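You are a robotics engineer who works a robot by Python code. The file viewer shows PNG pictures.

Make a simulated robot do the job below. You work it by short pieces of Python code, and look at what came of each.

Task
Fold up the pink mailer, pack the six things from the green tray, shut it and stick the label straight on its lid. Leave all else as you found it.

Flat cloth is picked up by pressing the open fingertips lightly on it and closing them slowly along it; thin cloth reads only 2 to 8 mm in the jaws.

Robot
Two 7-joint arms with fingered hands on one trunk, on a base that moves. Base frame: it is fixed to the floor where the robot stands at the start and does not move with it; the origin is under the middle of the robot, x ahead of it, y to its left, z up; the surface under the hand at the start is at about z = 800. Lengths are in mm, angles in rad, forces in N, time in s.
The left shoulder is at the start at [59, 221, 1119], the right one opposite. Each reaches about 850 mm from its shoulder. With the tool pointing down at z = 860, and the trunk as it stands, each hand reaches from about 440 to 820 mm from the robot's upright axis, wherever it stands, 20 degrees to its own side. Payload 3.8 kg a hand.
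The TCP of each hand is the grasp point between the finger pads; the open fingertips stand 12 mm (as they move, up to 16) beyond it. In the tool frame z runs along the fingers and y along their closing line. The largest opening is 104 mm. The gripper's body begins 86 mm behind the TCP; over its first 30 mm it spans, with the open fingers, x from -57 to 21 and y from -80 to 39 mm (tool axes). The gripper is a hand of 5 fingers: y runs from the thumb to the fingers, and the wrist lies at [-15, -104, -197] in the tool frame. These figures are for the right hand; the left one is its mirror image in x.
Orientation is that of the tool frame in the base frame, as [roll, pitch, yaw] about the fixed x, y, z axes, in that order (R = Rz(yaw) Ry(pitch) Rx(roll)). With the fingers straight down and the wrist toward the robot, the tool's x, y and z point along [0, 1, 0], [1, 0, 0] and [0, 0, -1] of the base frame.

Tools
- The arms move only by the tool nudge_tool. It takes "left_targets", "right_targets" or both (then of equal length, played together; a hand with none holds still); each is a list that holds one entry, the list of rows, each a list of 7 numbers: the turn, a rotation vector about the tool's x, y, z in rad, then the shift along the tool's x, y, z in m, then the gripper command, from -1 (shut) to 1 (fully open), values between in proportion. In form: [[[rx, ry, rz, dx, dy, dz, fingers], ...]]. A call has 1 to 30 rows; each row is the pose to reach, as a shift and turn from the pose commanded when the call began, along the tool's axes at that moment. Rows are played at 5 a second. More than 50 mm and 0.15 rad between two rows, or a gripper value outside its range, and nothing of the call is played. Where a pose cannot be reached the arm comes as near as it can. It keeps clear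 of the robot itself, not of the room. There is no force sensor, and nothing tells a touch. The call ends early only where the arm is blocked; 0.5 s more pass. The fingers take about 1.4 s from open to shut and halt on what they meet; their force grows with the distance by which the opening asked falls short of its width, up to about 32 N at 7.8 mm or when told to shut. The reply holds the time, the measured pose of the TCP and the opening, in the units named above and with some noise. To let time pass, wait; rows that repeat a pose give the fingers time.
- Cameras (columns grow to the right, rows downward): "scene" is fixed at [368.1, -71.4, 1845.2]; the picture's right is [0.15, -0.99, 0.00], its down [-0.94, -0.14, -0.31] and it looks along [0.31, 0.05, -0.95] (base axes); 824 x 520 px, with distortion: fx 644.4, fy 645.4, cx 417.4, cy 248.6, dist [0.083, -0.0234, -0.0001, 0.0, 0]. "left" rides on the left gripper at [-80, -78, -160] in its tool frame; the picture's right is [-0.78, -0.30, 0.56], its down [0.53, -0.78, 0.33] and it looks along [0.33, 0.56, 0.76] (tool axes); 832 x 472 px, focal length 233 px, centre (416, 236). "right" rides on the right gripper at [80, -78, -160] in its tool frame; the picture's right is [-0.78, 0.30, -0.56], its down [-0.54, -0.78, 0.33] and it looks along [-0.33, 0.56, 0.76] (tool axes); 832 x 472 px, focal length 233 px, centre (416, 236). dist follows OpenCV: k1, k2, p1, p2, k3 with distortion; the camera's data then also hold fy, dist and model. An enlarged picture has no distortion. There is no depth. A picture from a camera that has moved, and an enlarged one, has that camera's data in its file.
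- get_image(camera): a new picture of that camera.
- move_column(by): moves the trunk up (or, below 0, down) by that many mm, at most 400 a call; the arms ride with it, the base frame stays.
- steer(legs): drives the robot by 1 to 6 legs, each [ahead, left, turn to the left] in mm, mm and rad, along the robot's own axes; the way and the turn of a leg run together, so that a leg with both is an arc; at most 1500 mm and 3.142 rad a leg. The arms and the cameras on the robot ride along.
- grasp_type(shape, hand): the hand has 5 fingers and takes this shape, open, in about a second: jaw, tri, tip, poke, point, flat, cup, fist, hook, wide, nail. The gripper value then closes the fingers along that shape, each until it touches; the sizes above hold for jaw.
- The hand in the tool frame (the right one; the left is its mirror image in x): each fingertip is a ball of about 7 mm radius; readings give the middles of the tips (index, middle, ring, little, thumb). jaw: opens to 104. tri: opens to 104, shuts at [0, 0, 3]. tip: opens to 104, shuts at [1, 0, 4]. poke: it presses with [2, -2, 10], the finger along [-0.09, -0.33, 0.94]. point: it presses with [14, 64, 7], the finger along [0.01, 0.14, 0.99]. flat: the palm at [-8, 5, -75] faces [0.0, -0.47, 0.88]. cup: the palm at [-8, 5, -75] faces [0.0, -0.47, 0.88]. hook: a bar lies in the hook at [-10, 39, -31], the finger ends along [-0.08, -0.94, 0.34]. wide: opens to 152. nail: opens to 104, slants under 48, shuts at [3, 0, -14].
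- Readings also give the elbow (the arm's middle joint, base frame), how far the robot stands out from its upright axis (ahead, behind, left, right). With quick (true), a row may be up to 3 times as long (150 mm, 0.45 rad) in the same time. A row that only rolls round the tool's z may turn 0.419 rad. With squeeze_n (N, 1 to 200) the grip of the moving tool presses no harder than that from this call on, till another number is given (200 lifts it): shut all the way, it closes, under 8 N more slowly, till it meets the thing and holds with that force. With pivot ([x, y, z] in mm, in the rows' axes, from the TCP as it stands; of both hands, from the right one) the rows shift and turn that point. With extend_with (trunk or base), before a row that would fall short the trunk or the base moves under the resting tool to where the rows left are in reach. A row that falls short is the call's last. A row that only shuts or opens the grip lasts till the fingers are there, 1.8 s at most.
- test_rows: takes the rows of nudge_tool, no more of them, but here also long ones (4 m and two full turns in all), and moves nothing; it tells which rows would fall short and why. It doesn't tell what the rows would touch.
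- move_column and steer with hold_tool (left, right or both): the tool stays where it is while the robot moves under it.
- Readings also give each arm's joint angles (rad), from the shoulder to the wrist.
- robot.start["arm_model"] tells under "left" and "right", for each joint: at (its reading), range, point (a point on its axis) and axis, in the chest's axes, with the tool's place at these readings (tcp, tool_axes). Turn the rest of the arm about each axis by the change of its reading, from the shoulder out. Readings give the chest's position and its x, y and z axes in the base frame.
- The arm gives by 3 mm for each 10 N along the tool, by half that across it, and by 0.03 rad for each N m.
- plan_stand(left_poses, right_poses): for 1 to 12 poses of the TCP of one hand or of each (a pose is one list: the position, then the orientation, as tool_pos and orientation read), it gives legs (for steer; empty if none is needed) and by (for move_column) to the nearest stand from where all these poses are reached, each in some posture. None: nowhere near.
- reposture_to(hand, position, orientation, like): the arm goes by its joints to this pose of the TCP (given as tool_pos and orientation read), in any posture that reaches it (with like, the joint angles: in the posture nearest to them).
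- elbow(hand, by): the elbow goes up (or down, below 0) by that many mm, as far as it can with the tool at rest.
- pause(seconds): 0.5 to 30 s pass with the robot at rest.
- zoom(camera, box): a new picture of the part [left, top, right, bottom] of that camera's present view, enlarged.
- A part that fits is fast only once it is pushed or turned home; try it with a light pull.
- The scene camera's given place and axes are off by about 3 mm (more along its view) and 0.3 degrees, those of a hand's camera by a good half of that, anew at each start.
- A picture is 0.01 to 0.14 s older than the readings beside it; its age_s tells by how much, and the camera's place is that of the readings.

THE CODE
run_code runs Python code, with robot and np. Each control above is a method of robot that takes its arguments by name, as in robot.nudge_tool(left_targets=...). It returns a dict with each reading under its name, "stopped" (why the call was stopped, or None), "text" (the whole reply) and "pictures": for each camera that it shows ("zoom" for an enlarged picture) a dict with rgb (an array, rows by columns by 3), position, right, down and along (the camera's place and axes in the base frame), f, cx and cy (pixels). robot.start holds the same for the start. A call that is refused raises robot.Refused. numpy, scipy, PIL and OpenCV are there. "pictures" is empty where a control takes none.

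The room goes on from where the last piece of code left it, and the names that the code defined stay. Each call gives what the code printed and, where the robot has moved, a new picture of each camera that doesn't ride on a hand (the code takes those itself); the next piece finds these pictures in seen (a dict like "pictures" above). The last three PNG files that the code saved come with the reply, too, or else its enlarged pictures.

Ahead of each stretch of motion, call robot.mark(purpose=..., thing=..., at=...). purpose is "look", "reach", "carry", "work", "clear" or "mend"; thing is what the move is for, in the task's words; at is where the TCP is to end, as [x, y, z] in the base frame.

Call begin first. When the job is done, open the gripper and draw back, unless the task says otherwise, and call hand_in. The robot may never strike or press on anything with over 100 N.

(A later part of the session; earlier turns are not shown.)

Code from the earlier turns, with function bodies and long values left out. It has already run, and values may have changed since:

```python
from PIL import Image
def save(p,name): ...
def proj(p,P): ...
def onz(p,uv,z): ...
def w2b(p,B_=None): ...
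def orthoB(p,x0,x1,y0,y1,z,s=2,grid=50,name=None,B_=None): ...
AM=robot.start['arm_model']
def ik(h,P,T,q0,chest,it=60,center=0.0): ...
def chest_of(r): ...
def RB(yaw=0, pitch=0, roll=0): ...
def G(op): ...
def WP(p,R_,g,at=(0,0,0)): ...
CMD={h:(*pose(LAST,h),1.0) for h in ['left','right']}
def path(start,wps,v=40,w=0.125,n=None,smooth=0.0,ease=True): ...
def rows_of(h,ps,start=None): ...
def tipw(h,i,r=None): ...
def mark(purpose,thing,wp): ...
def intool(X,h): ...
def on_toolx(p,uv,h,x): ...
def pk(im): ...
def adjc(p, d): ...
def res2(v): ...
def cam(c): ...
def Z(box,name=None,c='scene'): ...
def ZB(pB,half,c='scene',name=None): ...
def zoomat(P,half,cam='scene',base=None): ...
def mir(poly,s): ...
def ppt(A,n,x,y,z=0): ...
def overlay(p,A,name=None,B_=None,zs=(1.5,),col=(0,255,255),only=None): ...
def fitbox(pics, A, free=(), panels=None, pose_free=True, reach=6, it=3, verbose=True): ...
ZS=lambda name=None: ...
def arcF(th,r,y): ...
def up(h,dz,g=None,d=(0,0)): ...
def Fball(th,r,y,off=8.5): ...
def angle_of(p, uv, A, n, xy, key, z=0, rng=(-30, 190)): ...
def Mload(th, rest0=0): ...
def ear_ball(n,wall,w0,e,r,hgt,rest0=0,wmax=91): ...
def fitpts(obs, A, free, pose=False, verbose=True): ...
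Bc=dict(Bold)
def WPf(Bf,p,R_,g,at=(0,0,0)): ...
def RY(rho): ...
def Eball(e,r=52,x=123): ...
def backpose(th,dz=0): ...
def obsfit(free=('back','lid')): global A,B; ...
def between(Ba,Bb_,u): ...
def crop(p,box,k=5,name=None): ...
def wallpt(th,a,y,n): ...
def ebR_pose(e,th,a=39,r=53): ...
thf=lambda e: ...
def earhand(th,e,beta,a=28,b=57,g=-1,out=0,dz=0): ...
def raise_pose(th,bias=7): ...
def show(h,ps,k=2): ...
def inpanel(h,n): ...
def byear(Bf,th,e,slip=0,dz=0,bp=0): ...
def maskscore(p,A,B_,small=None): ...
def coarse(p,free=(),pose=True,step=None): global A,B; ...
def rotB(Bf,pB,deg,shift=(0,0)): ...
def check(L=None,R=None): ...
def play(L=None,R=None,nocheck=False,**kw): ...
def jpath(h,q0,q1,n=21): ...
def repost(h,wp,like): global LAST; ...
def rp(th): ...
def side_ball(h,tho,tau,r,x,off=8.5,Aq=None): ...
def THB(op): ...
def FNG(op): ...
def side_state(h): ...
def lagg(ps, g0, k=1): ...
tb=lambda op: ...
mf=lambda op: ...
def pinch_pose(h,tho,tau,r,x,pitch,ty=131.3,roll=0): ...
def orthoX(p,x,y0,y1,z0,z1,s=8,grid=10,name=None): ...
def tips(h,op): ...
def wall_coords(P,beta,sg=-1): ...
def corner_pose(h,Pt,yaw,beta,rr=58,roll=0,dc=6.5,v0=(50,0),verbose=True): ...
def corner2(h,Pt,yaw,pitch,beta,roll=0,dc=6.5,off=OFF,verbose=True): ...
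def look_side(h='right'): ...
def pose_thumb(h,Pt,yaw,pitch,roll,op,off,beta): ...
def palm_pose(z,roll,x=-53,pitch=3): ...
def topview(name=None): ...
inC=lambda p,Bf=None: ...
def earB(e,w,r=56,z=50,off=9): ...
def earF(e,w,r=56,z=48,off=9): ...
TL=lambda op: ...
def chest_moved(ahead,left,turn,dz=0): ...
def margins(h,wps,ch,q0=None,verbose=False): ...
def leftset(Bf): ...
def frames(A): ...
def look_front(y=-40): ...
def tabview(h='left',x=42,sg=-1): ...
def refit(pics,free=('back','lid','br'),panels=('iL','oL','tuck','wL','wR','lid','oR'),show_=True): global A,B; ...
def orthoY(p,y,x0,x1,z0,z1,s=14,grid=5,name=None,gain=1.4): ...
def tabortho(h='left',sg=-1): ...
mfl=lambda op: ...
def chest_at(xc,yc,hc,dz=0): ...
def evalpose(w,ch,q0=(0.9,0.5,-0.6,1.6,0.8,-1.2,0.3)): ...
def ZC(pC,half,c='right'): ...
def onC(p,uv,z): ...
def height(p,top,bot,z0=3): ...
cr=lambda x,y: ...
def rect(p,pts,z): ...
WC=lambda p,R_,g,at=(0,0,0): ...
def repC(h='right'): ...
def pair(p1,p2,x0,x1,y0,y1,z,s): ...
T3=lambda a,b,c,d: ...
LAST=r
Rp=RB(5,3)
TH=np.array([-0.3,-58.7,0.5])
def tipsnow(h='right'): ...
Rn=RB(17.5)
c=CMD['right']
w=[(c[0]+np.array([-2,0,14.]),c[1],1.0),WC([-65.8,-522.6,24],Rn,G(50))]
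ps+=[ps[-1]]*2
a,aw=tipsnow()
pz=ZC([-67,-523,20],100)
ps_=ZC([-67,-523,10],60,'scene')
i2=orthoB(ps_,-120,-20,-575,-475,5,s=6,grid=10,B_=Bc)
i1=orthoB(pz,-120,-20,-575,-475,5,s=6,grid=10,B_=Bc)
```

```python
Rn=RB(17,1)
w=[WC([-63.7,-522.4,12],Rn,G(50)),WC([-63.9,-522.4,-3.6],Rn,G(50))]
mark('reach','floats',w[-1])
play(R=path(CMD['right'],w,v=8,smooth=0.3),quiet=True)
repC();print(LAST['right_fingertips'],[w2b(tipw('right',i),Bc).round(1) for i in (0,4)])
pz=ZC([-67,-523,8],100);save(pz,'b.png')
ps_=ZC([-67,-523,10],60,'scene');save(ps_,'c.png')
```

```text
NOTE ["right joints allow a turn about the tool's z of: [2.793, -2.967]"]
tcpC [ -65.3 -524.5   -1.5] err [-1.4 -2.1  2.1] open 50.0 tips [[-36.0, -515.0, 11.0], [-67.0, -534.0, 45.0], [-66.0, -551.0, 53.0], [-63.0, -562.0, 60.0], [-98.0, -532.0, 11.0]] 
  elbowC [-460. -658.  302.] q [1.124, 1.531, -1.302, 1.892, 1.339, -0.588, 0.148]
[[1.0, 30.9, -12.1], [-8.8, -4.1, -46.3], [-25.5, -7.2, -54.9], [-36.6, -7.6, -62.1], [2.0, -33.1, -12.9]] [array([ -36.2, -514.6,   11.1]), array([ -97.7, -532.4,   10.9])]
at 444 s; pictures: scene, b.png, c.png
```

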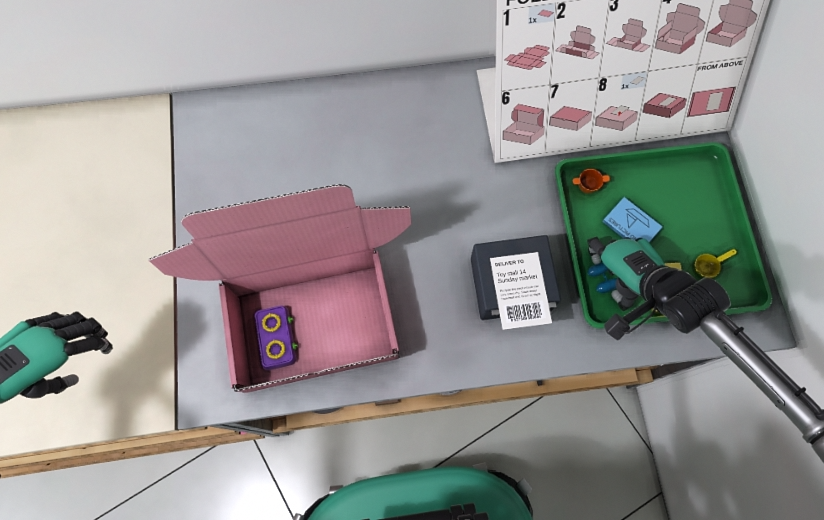

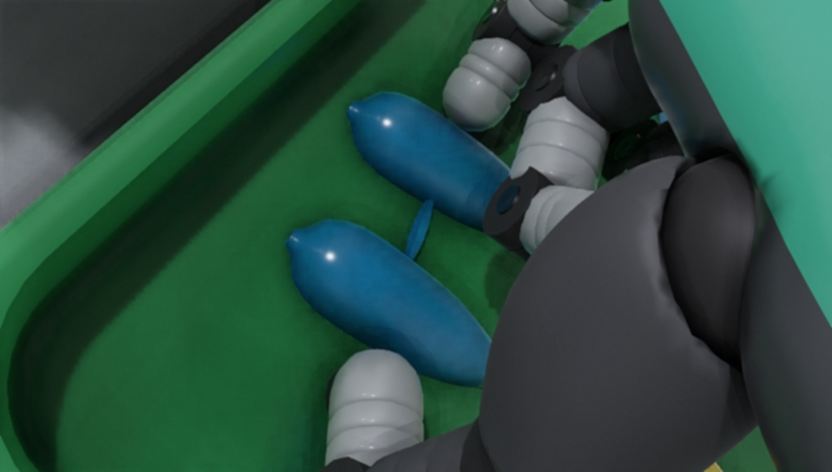

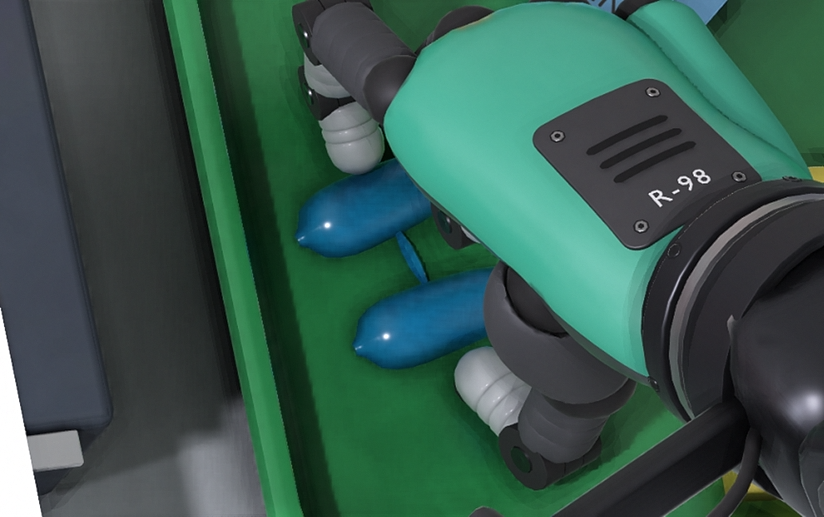

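```python
w=WC([-63.9,-522.4,-5.6],Rn,G(50))
play(R=[w,(w[0],w[1],-1)],quiet=True,squeeze_n=5)
repC();print(LAST['right_fingertips'],[w2b(tipw('right',i),Bc).round(1) for i in (0,4)])
pz=ZC([-67,-523,8],100);save(pz,'b.png')
ps_=ZC([-67,-523,10],60,'scene');save(ps_,'c.png')
```

```text
NOTE ["right joints allow a turn about the tool's z of: [2.793, -2.967]"]
tcpC [ -65.9 -523.5   -3.9] err [-2.  -1.1  1.7] open 42.9 tips [[-39.0, -514.0, 10.0], [-68.0, -534.0, 42.0], [-66.0, -550.0, 51.0], [-63.0, -561.0, 58.0], [-94.0, -531.0, 11.0]] 
  elbowC [-461. -661.  303.] q [1.121, 1.529, -1.304, 1.887, 1.34, -0.583, 0.145]
[[1.8, 28.4, -13.9], [-8.8, -4.1, -46.3], [-25.5, -7.2, -54.9], [-36.6, -7.6, -62.1], [1.3, -29.3, -15.2]] [array([ -39.4, -513.6,   10.4]), array([ -94.5, -531. ,   10.8])]
at 445 s; pictures: scene, b.png, c.png
```

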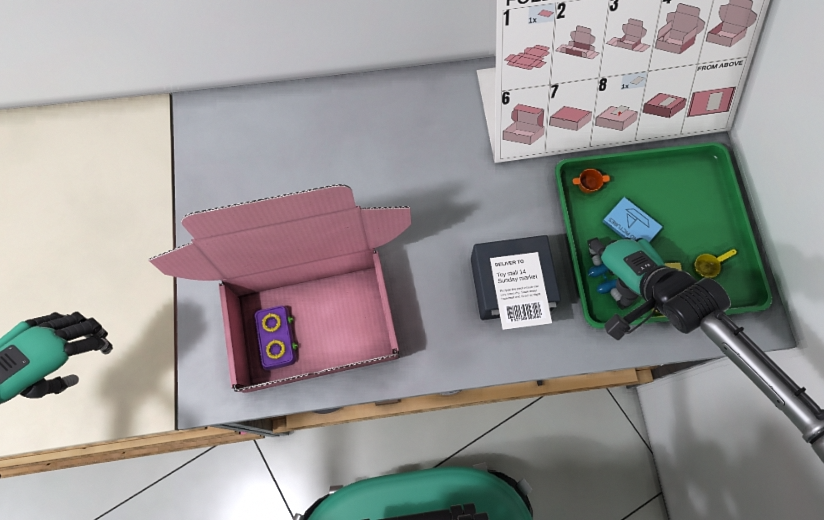

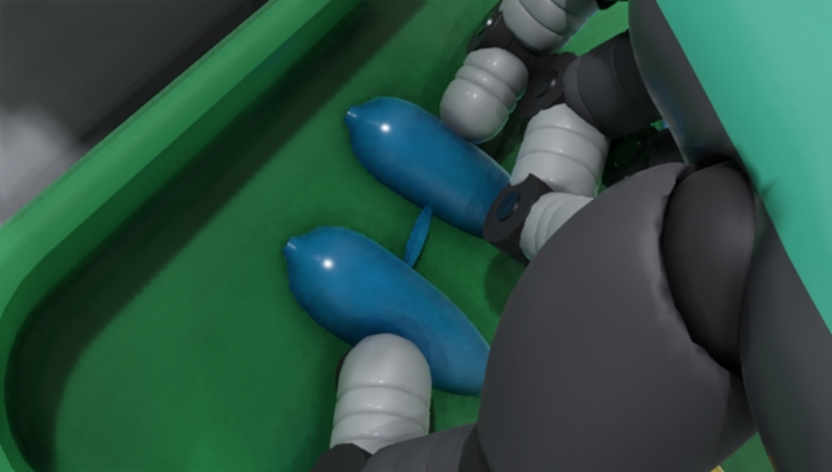

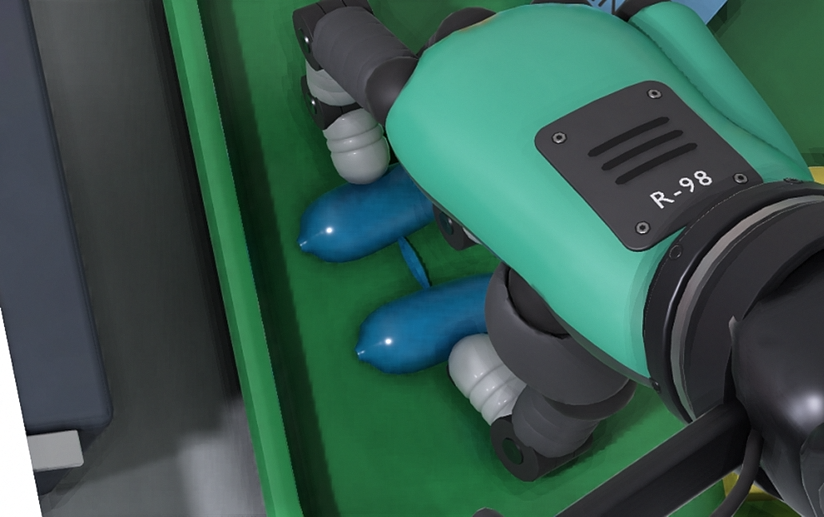

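```python
w=WC([-63.9,-522.4,-8.2],Rn,-1)
play(R=[w,w],quiet=True)
repC();print(LAST['right_fingertips'],[w2b(tipw('right',i),Bc).round(1) for i in (0,4)])
pz=ZC([-67,-523,8],100);save(pz,'b.png')
ps_=ZC([-67,-523,10],60,'scene');save(ps_,'c.png')
```

```text
NOTE ["right joints allow a turn about the tool's z of: [2.793, -2.967]"]
tcpC [ -65.6 -523.1   -4.1] err [-1.7 -0.7  4.1] open 43.2 tips [[-39.0, -514.0, 11.0], [-68.0, -533.0, 51.0], [-67.0, -550.0, 58.0], [-62.0, -560.0, 63.0], [-94.0, -531.0, 11.0]] 
  elbowC [-461. -661.  303.] q [1.117, 1.527, -1.304, 1.887, 1.333, -0.576, 0.147]
[[0.9, 28.9, -14.1], [-8.3, -4.4, -55.0], [-25.1, -8.1, -62.6], [-36.5, -6.6, -67.5], [1.3, -29.3, -15.2]] [array([ -38.5, -513.8,   10.5]), array([ -94.3, -530.6,   10.6])]
at 446 s; pictures: scene, b.png, c.png
```

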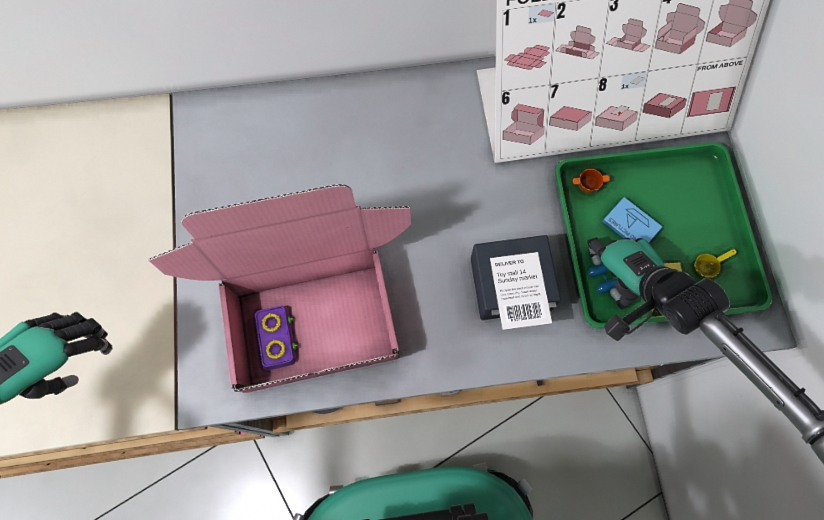

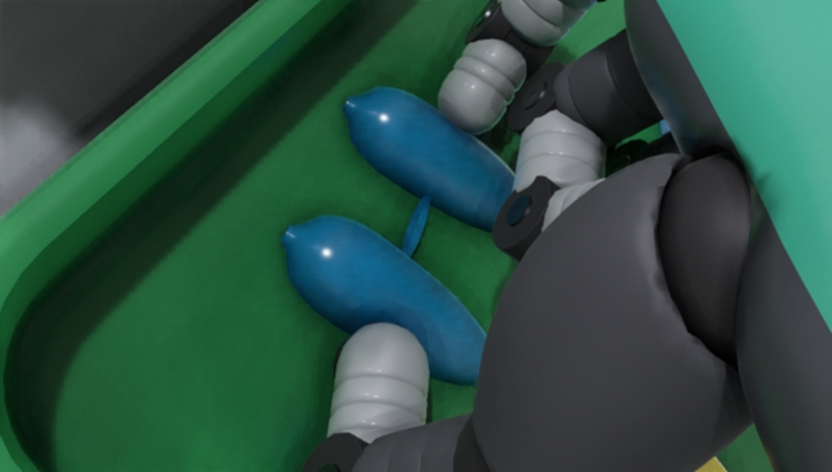

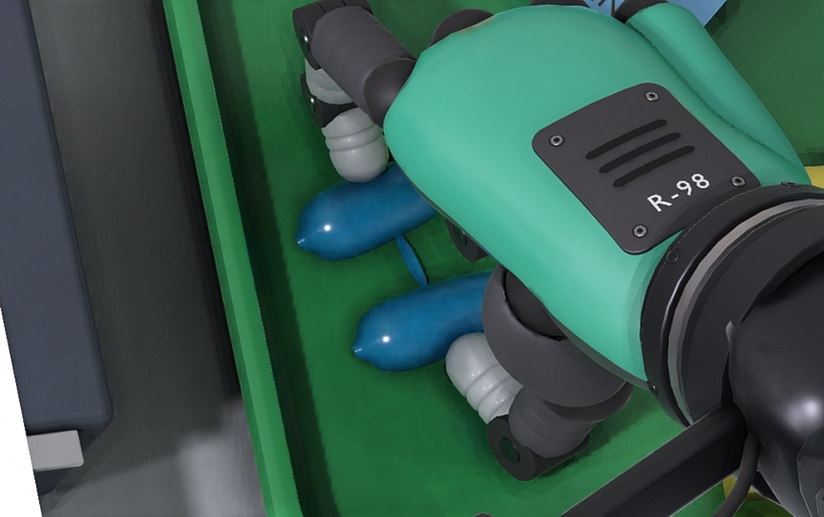

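```python
w=up('right',42)
mark('carry','floats',w)
play(R=path(CMD['right'],[w],n=7),quiet=True)
repC();print(LAST['right_fingertips'],[w2b(tipw('right',i),Bc).round(1) for i in (0,4)])
pz=ZC([-67,-523,48],100);save(pz,'b.png')
ps_=ZC([-67,-523,10],60,'scene');save(ps_,'c.png')
```

```text
NOTE ["right joints allow a turn about the tool's z of: [2.793, -2.967]"]
tcpC [ -65.7 -523.4   34.5] err [-1.8 -1.   0.7] open 42.0 tips [[-39.0, -514.0, 49.0], [-67.0, -533.0, 91.0], [-64.0, -549.0, 98.0], [-61.0, -561.0, 104.0], [-93.0, -530.0, 49.0]] 
  elbowC [-470. -657.  312.] q [1.157, 1.573, -1.246, 1.939, 1.391, -0.665, 0.133]
[[0.7, 28.8, -14.0], [-9.2, -2.9, -57.0], [-25.1, -4.9, -64.0], [-37.3, -5.3, -69.2], [1.8, -28.1, -14.8]] [array([ -38.6, -514.4,   49.1]), array([ -93.4, -529.9,   48.7])]
at 448 s; pictures: scene, b.png, c.png
```

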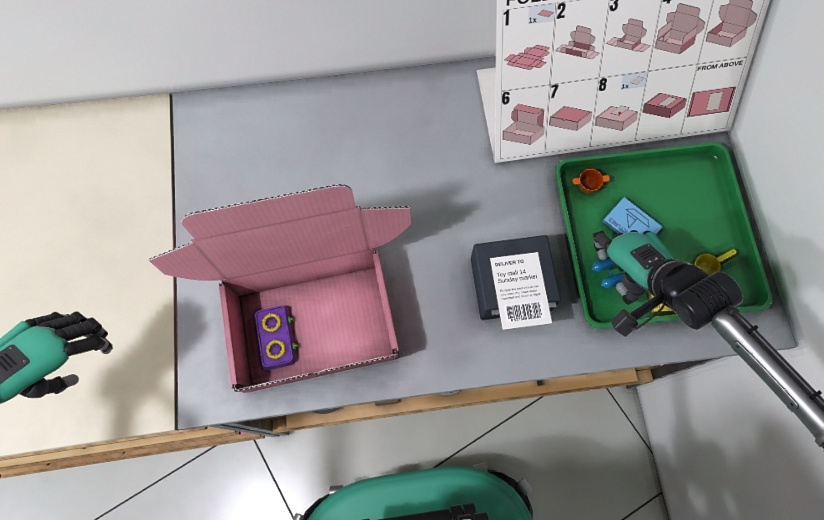

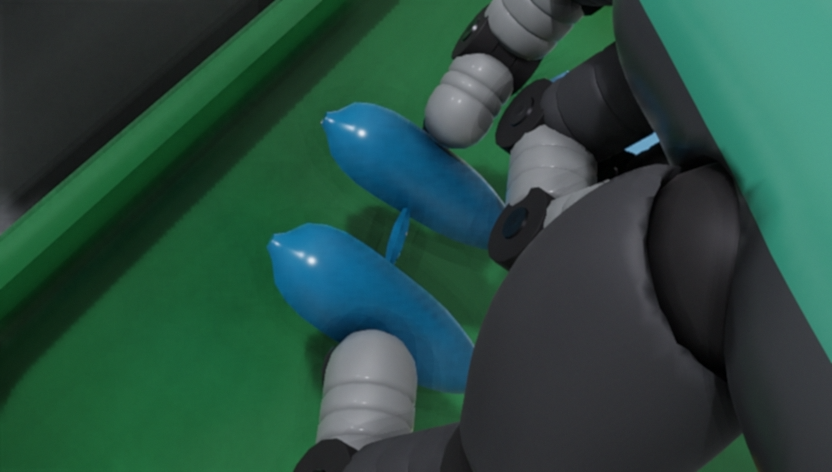

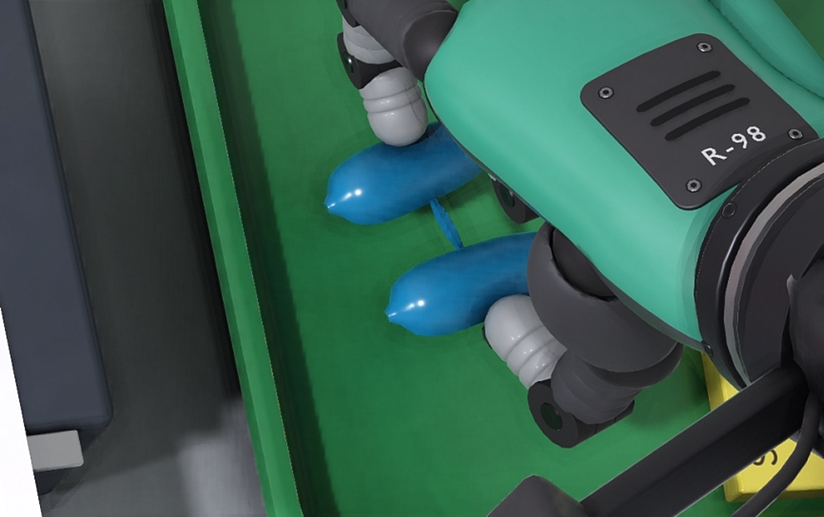

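```python
w=[WC([-66,-505,95],RB(14,1),-1),WC([-72,-440,125],RB(10,1),-1),WP([-10,-90,125],RB(0,1),-1),WP([3,-15,108],RB(0,1),-1),WP([8,2,70],RB(0,1),-1)]
mark('carry','floats',WP([9,3,-3],RB(0),-1))
ps=path(CMD['right'],w,v=30,smooth=0.8);print(len(ps))
play(R=ps)
pr=cam('right');save(pr,'c.png')
pl=ZB([0,0,60],110,'left','b.png')
p=Z([80,80,520,500],'a.png')
```

```text
21
NOTE ["right joints allow a turn about the tool's z of: [1.571, -2.793]"]
right tcpB [ 5.6  3.1 68.7] err [-2.4  1.1 -1.3] rot [-0.2 -0.1  0.5] open 0.0 
   index [4.0, 2.9, -13.6] [ 8.2  7.2 82.3] thumb [3.1, -8.3, -16.5] [-3.1  6.2 85. ] 
   q [1.459, 0.154, -1.468, 1.744, 0.637, -1.599, 1.435] elbowB [-156.6 -334.1  241.2]
at 453 s; pictures: scene, c.png, b.png, a.png
```

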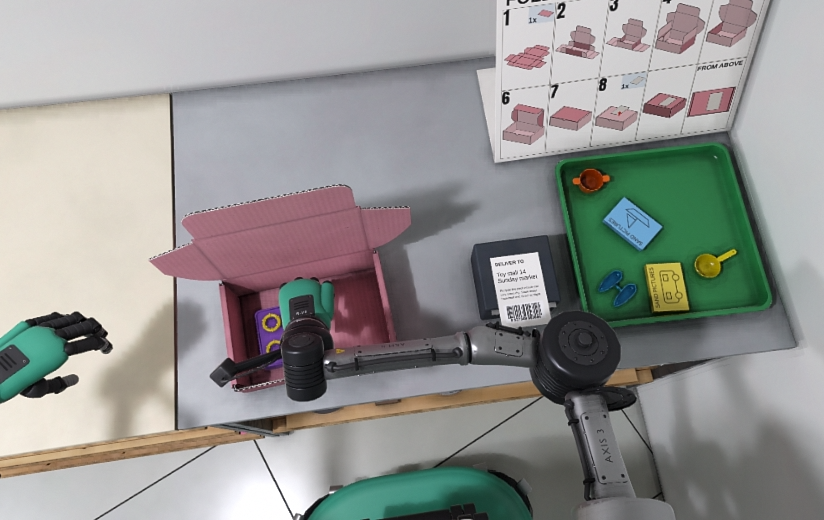

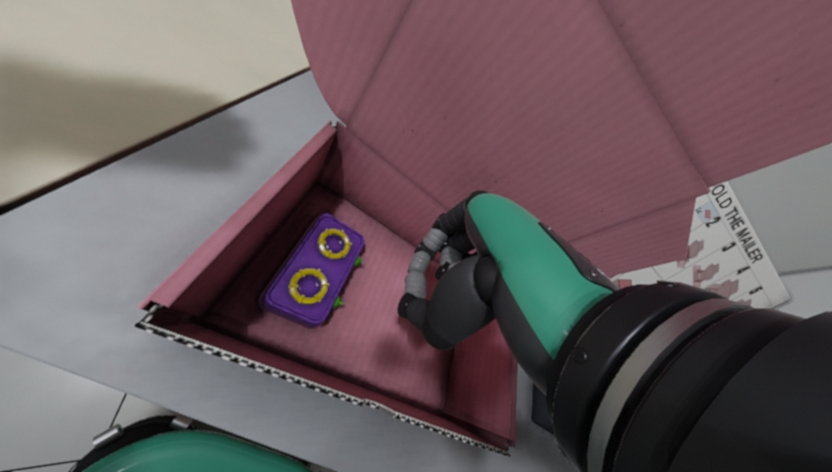

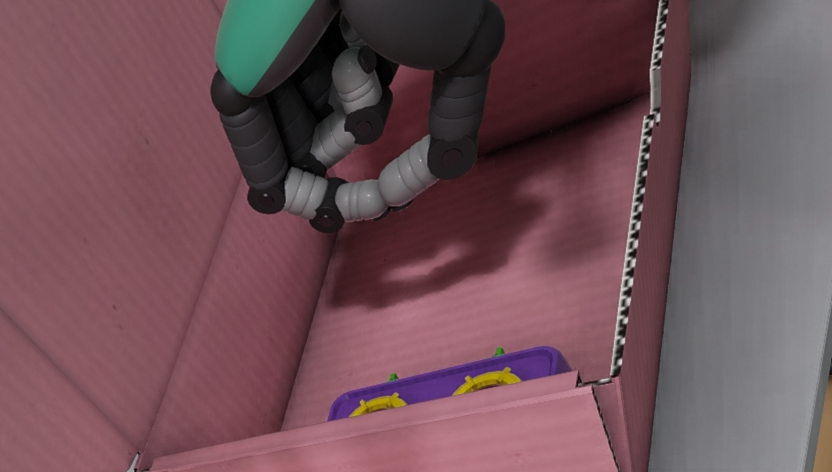

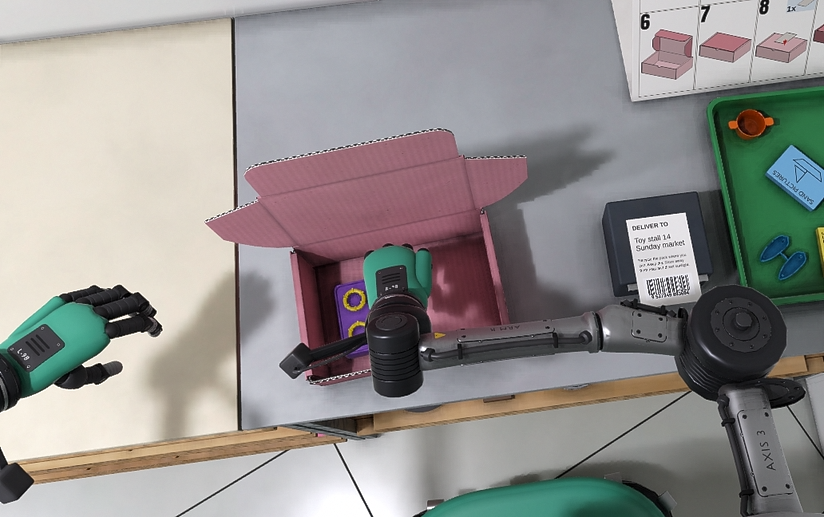

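```python
ps_=ZC([-97,-538,10],50,'scene');save(ps_,'c.png')
i2=orthoB(ps_,-150,-40,-600,-480,11,s=7,grid=10,B_=Bc,name='a.png')
pt=ZC([0,-620,10],130,'scene');save(pt,'b.png')
```

```text
at 453 s; pictures: c.png, a.png, b.png
```

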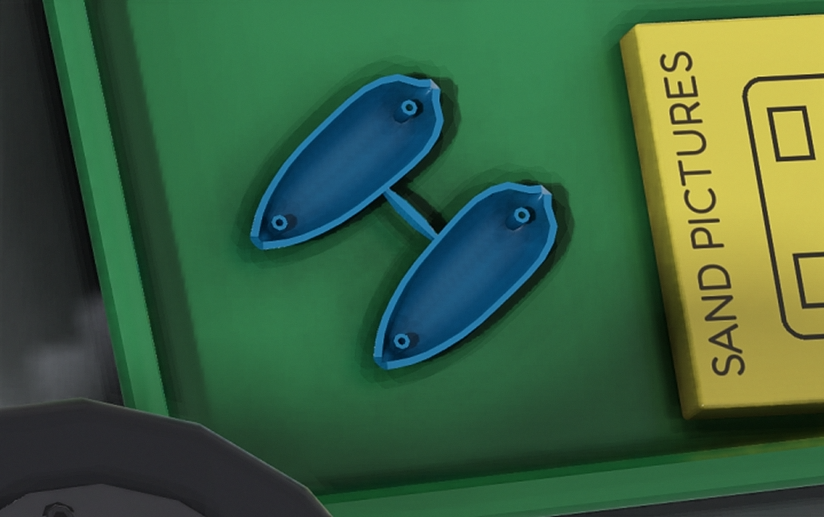

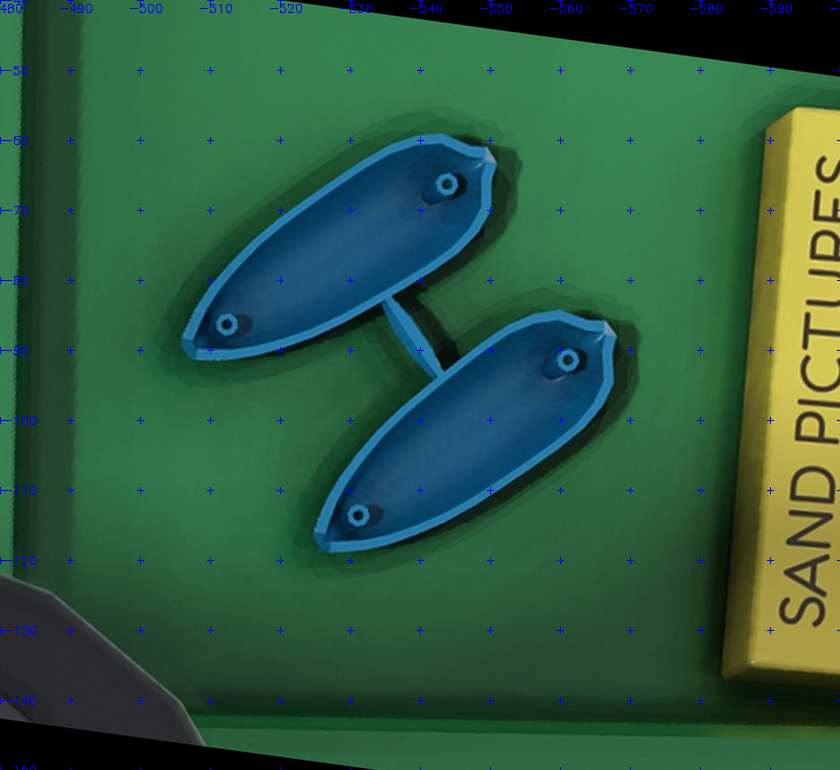

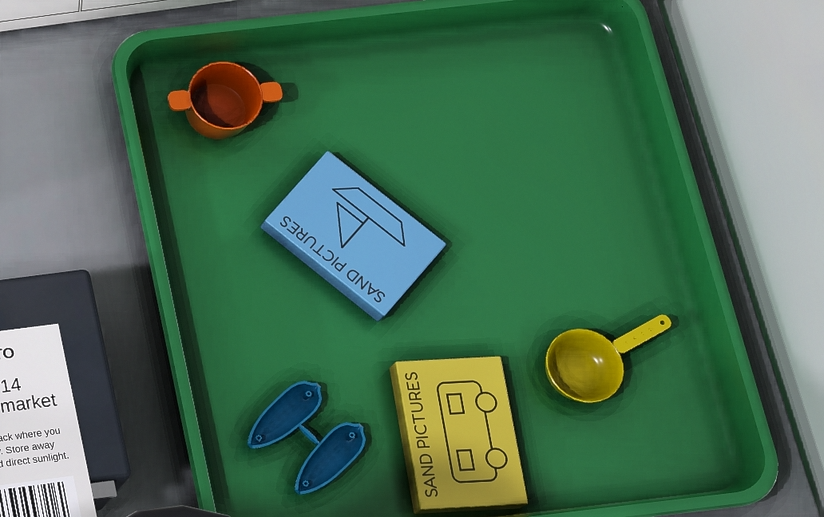

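```python
w=[WP([0,-15,110],RB(0),0),WP([-10,-90,128],RB(2),0.2),WC([-72,-440,125],RB(22),0.6),WC([-86.5,-536,58],RB(36,1),0.8)]
mark('mend','floats',w[-1])
ps=path(CMD['right'],w,v=44,smooth=0.7);print(len(ps))
play(R=ps,quiet=True,squeeze_n=200)
LAST=robot.grasp_type(shape='jaw',hand='right');CMD['right']=(CMD['right'][0],CMD['right'][1],1.0)
repC()
pz=ZC([-88,-539,10],70);save(pz,'b.png')
ps_=ZC([-97,-538,10],50,'scene')
i2=orthoB(ps_,-140,-40,-590,-490,11.5,s=6,grid=10,B_=Bc)
i1=orthoB(pz,-140,-40,-590,-490,11.5,s=6,grid=10,B_=Bc)
Image.fromarray(np.hstack([i1,i2])).save('a.png')
```

```text
17
NOTE ["right joints allow a turn about the tool's z of: [3.142, -2.618]"]
tcpC [ -88.9 -535.9   60.7] err [-2.4  0.1  2.7] open 96.8 tips [[-48.0, -499.0, 57.0], [-40.0, -514.0, 57.0], [-32.0, -529.0, 60.0], [-26.0, -544.0, 76.0], [-137.0, -570.0, 58.0]] 
  elbowC [-487. -658.  326.] q [1.155, 1.635, -1.194, 1.869, 1.878, -0.761, -0.552]
at 458 s; pictures: scene, b.png, a.png
```

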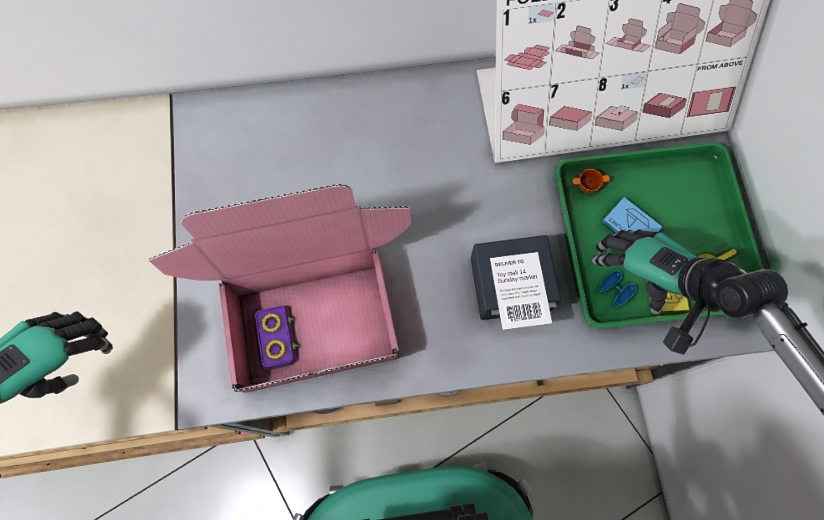

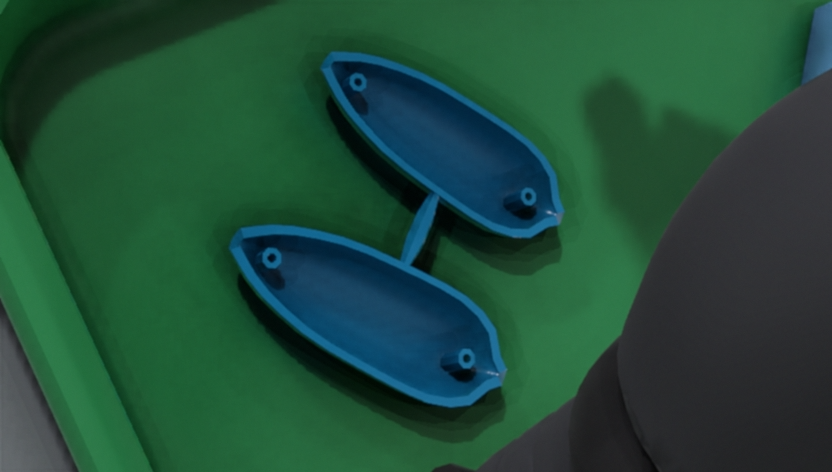

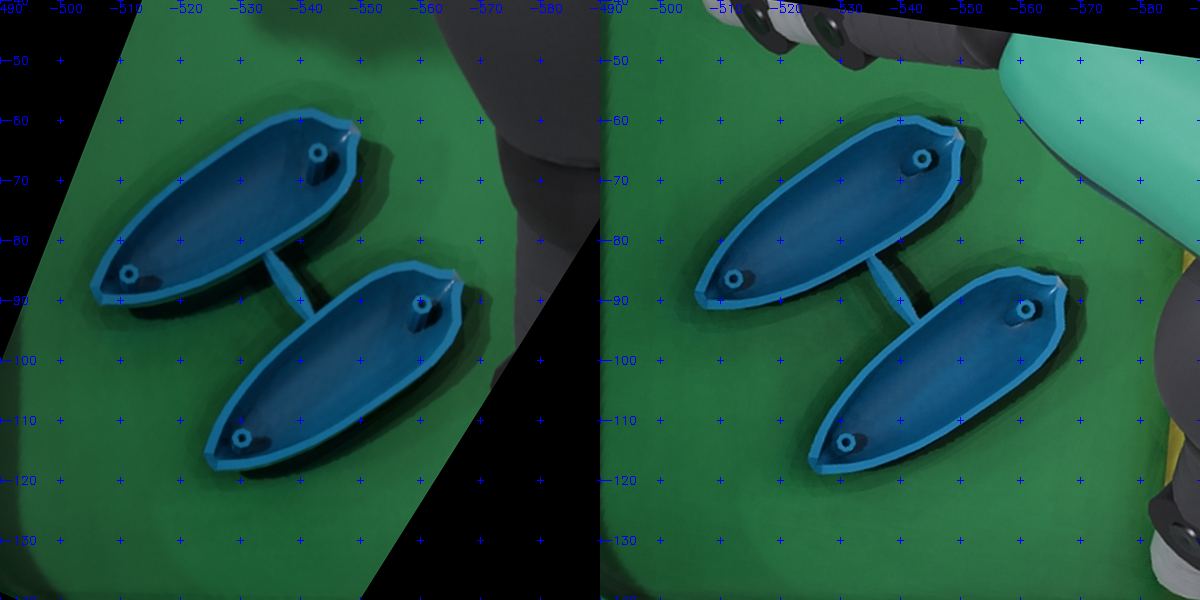

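```python
Rf=RB(36,1.5)
w=[WC([-85,-537.3,34],Rf,G(64)),WC([-85.3,-537.3,11.8],Rf,G(64))]
mark('reach','floats',w[-1])
play(R=path(CMD['right'],w,v=12,smooth=0.3),quiet=True)
repC()
c=CMD['right']
play(R=[(c[0],c[1],-1)],quiet=True,squeeze_n=7)
repC();print(LAST['right_fingertips'])
pz=ZC([-88,-539,10],90);save(pz,'b.png')
```

```text
NOTE ["right joints allow a turn about the tool's z of: [3.142, -2.618]"]
tcpC [ -87.4 -537.    15.8] err [-2.1  0.3  4. ] open 63.7 tips [[-59.0, -509.0, 13.0], [-49.0, -522.0, 13.0], [-39.0, -535.0, 17.0], [-30.0, -547.0, 29.0], [-118.0, -560.0, 12.0]] 
  elbowC [-476. -660.  314.] q [1.093, 1.592, -1.244, 1.815, 1.901, -0.658, -0.637]
NOTE ["right joints allow a turn about the tool's z of: [3.142, -2.618]"]
tcpC [ -89.9 -539.1   15.3] err [-4.6 -1.8  3.5] open 40.4 tips [[-74.0, -520.0, 12.0], [-64.0, -534.0, 12.0], [-59.0, -550.0, 15.0], [-49.0, -562.0, 29.0], [-119.0, -560.0, 11.0]] 
  elbowC [-475. -657.  317.] q [1.091, 1.593, -1.244, 1.815, 1.901, -0.66, -0.637]
[[5.7, 24.3, 4.0], [-11.3, 23.7, 3.8], [-27.2, 18.0, 0.5], [-43.3, 19.9, -13.7], [-0.1, -36.0, 3.3]]
at 462 s; pictures: scene, b.png
```

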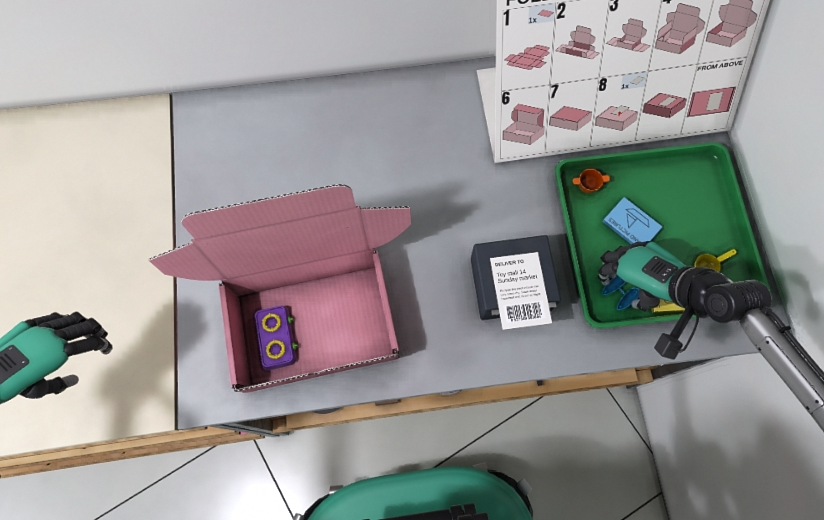

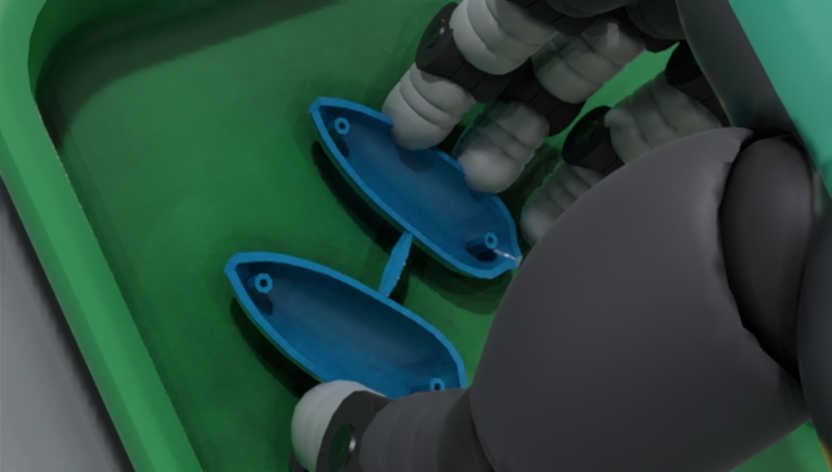

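```python
w=up('right',30)
mark('carry','floats',WP([6,3,14],RB(0),-1))
play(R=path(CMD['right'],[w],n=5),quiet=True)
repC();print(LAST['right_fingertips'])
pz=ZC([-88,-539,40],90);save(pz,'b.png')
```

```text
NOTE ["right joints allow a turn about the tool's z of: [3.142, -2.618]"]
tcpC [ -87.3 -537.8   43.7] err [-2.  -0.5  1.9] open 39.9 tips [[-71.0, -519.0, 40.0], [-61.0, -533.0, 41.0], [-57.0, -549.0, 44.0], [-46.0, -561.0, 58.0], [-116.0, -559.0, 40.0]] 
  elbowC [-481. -663.  320.] q [1.119, 1.621, -1.201, 1.843, 1.904, -0.717, -0.606]
[[5.7, 24.3, 4.0], [-11.3, 23.7, 3.8], [-27.2, 18.0, 0.5], [-43.3, 19.9, -13.7], [0.4, -35.8, 2.7]]
at 464 s; pictures: scene, b.png
```

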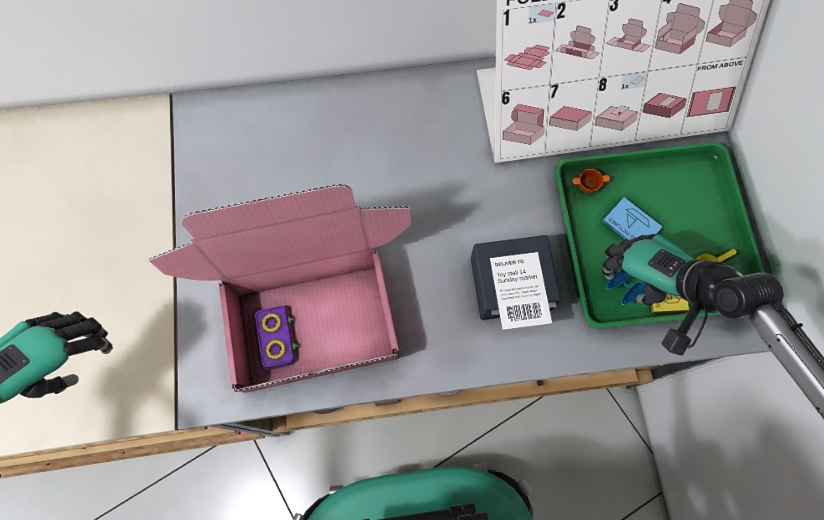

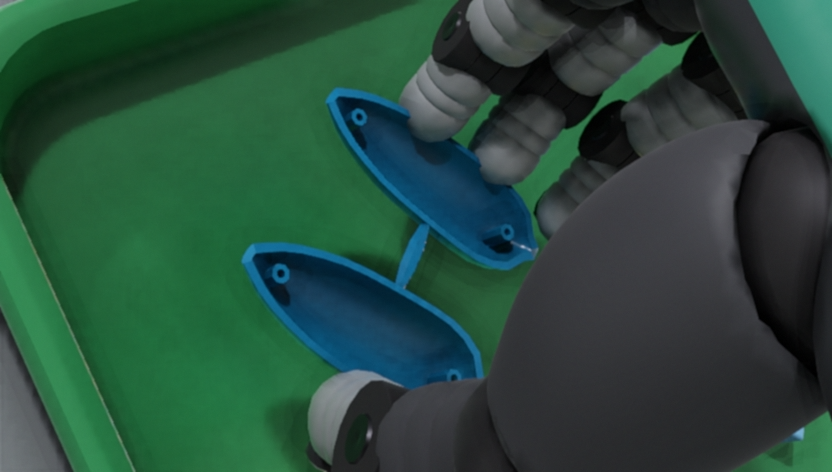

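```python
w=[WC([-80,-515,100],RB(28,1.5),-1),WC([-74,-440,132],RB(18,1.5),-1),WP([-10,-90,132],RB(3,1.5),-1),WP([4,-15,115],RB(0,1.5),-1),WP([8,4,60],RB(0,1.5),-1)]
ps=path(CMD['right'],w,v=32,smooth=0.8);print(len(ps))
play(R=ps)
pr=ZB([0,10,30],170,'right','c.png')
pl=ZB([0,0,60],110,'left','b.png')
p=Z([80,80,520,500],'a.png')
```

```text
21
NOTE ["right joints allow a turn about the tool's z of: [1.571, -2.793]"]
right tcpB [ 6.3  3.1 59. ] err [-1.7 -0.9 -1. ] rot [-0.3 -0.3  0.1] open 40.3 
   index [5.7, 24.3, 4.0] [30.7  8.8 55.7] thumb [0.4, -35.8, 2.7] [-29.4   3.4  55.2] 
   q [1.431, 0.152, -1.475, 1.737, 0.599, -1.592, 1.438] elbowB [-162.5 -333.9  231.7]
at 468 s; pictures: scene, c.png, b.png, a.png
```

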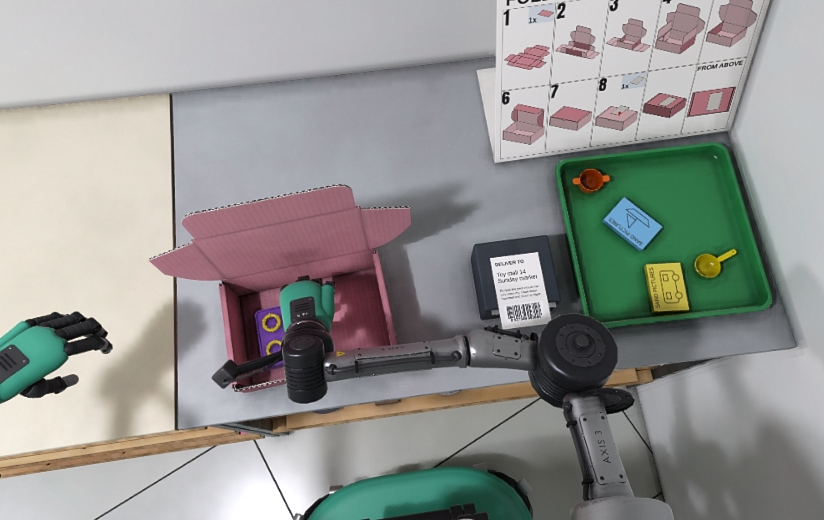

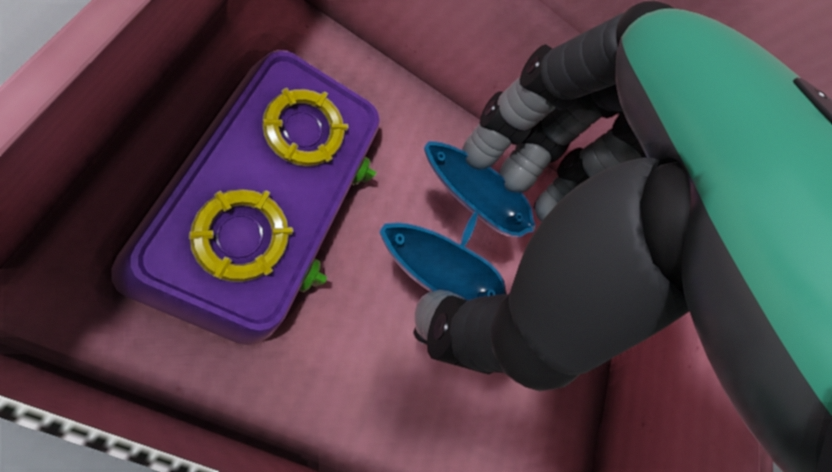

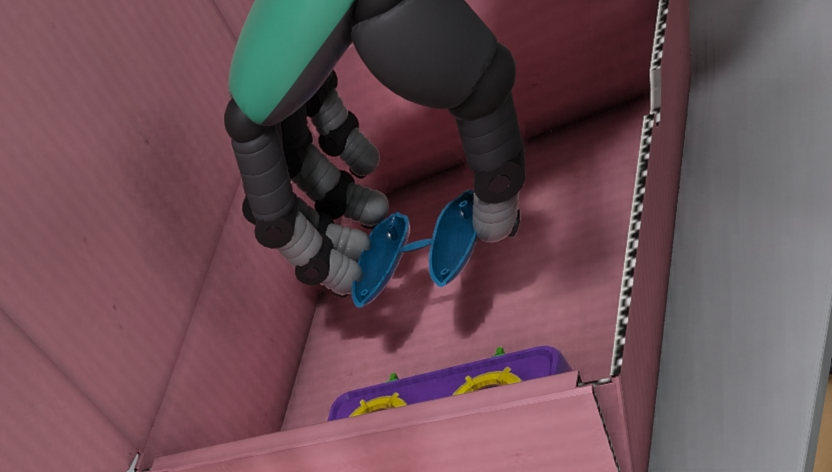

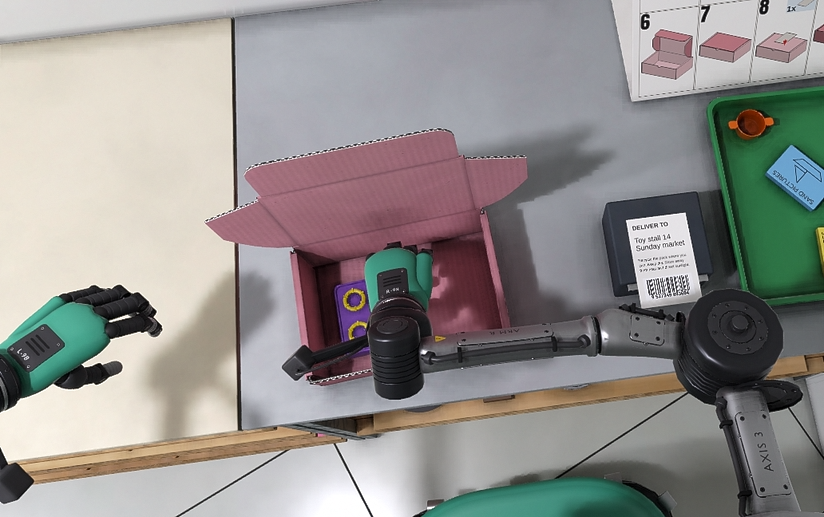

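```python
for nm,uv,z in [('stove FR',(268,333),20),('stove BR',(380,110),20),('stove BL',(275,52),20),('stove FL',(122,278),20),('knob1',(332,281),10),('knob2',(378,174),10),('tip far',(427,146),55),('tip near',(383,228),55),('blunt far',(534,230),55)]:
    print(nm,w2b(onz(pr,np.array(uv,float),800+z)).round(1))
# feasibility of yellow box grips
def tst(h,ps):
    r=robot.test_rows(**{h+'_targets':[rows_of(h,ps)]});return r['text'].split('\n')[0]
base=[WP([0,-15,115],RB(0),0.5),WP([-10,-90,132],RB(0),0.5)]
for yaw,x in [(-95,-85),(85,-105)]:
    ps=base+[WC([-74,-440,132],RB(yaw/2),0.5),WC([x,-613,70],RB(yaw),0.5),WC([x,-613,13],RB(yaw),0.5)]
    print(yaw,robot.test_rows(right_targets=[rows_of('right',ps)])['text'])
```

```text
stove FR [-48.1  40.1  20. ]
stove BR [43.5 41.5 20. ]
stove BL [39.9 87.  20. ]
stove FL [-50.7  84.8  20. ]
knob1 [-22.4  25.9  10. ]
knob2 [23.4 27.9 10. ]
tip far [20.  28.4 55. ]
tip near [-13.5  30.7  55. ]
blunt far [ 14.4 -23.   55. ]
-95 every row is in reach
right fingertips at the last pose, as now bent (base frame): [[718.0, -448.0, 810.0], [701.0, -451.0, 810.0], [685.0, -448.0, 814.0], [669.0, -453.0, 827.0], [701.0, -391.0, 811.0]]
85 every row is in reach
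right fingertips at the last pose, as now bent (base frame): [[678.0, -409.0, 810.0], [694.0, -405.0, 810.0], [711.0, -408.0, 814.0], [727.0, -403.0, 827.0], [695.0, -465.0, 811.0]]
at 468 s; pictures: scene
```

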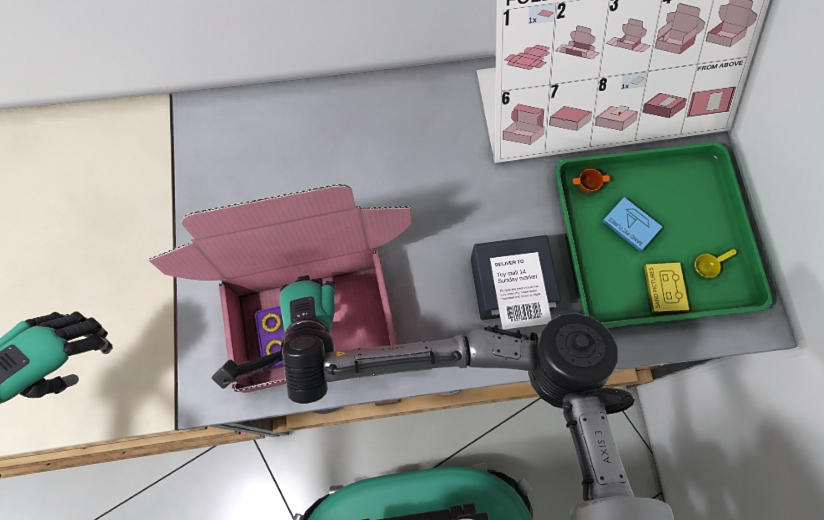

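```python
w=[WP([4.5,2,30],RB(0,1.5),-1),WP([4.2,2,16],RB(0,1.5),-1)]
mark('carry','floats',w[-1])
play(R=path(CMD['right'],w,v=13,smooth=0.3))
c=CMD['right']
mark('clear','floats',up('right',100))
play(R=[(c[0]+np.array([0,0,0.5]),c[1],G(68))],quiet=True)
pr=ZB([0,10,10],150,'right','c.png')
ch=chest_of(LAST)
print(np.array(AM['right']['range']))
for yaw,x in [(-95,-85),(85,-105)]:
    ps=path(CMD['right'],[WP([0,-15,115],RB(0),0.5),WP([-10,-90,132],RB(0),0.5),WC([-74,-440,132],RB(yaw*0.6),0.5),WC([x,-613,70],RB(yaw),0.5),WC([x,-613,13],RB(yaw),0.5)])
    q=np.array(LAST['right_joint angles'])
    for p_ in ps:
        q,e1,e2,pts=ik('right',p_[0],p_[1],q,ch,center=0.3)
    print(yaw,len(ps),q.round(2),e1,[w2b(x,Bc).round(0).tolist() for x in pts])
```

```text
NOTE ["right joints allow a turn about the tool's z of: [1.571, -2.793]"]
right tcpB [ 1.6  1.2 15.4] err [-2.6 -0.8 -0.6] rot [-0.3 -0.3  0.2] open 40.3 
   index [5.7, 24.3, 4.0] [26.   7.  12.1] thumb [0.4, -35.8, 2.7] [-34.1   1.5  11.6] 
   q [1.361, 0.162, -1.531, 1.721, 0.522, -1.534, 1.47] elbowB [-167.1 -338.4  211.5]
NOTE ["right joints allow a turn about the tool's z of: [1.571, -2.793]"]
[[-1.2  3. ]
 [-0.4  2.6]
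 [-2.6  2.6]
 [ 0.   2.5]
 [-2.9  2.9]
 [-2.   2. ]
 [-3.   3. ]]
-95 22 [ 1.1  1.2 -1.2  1.7  0.8 -1.8  2.1] 1.875842421100427e-06 [[-500.0, -298.0, 319.0], [-499.0, -367.0, 319.0], [-475.0, -450.0, 302.0], [-391.0, -633.0, 259.0], [-286.0, -611.0, 239.0], [-91.0, -508.0, 210.0], [-94.0, -541.0, 166.0]]
85 21 [ 0.7  1.2 -0.5  1.2  1.9 -1.6 -1.7] 4.886351744582965e-06 [[-500.0, -298.0, 319.0], [-499.0, -367.0, 319.0], [-483.0, -449.0, 292.0], [-417.0, -635.0, 232.0], [-319.0, -681.0, 219.0], [-99.0, -718.0, 210.0], [-96.0, -685.0, 166.0]]
at 472 s; pictures: scene, c.png
```

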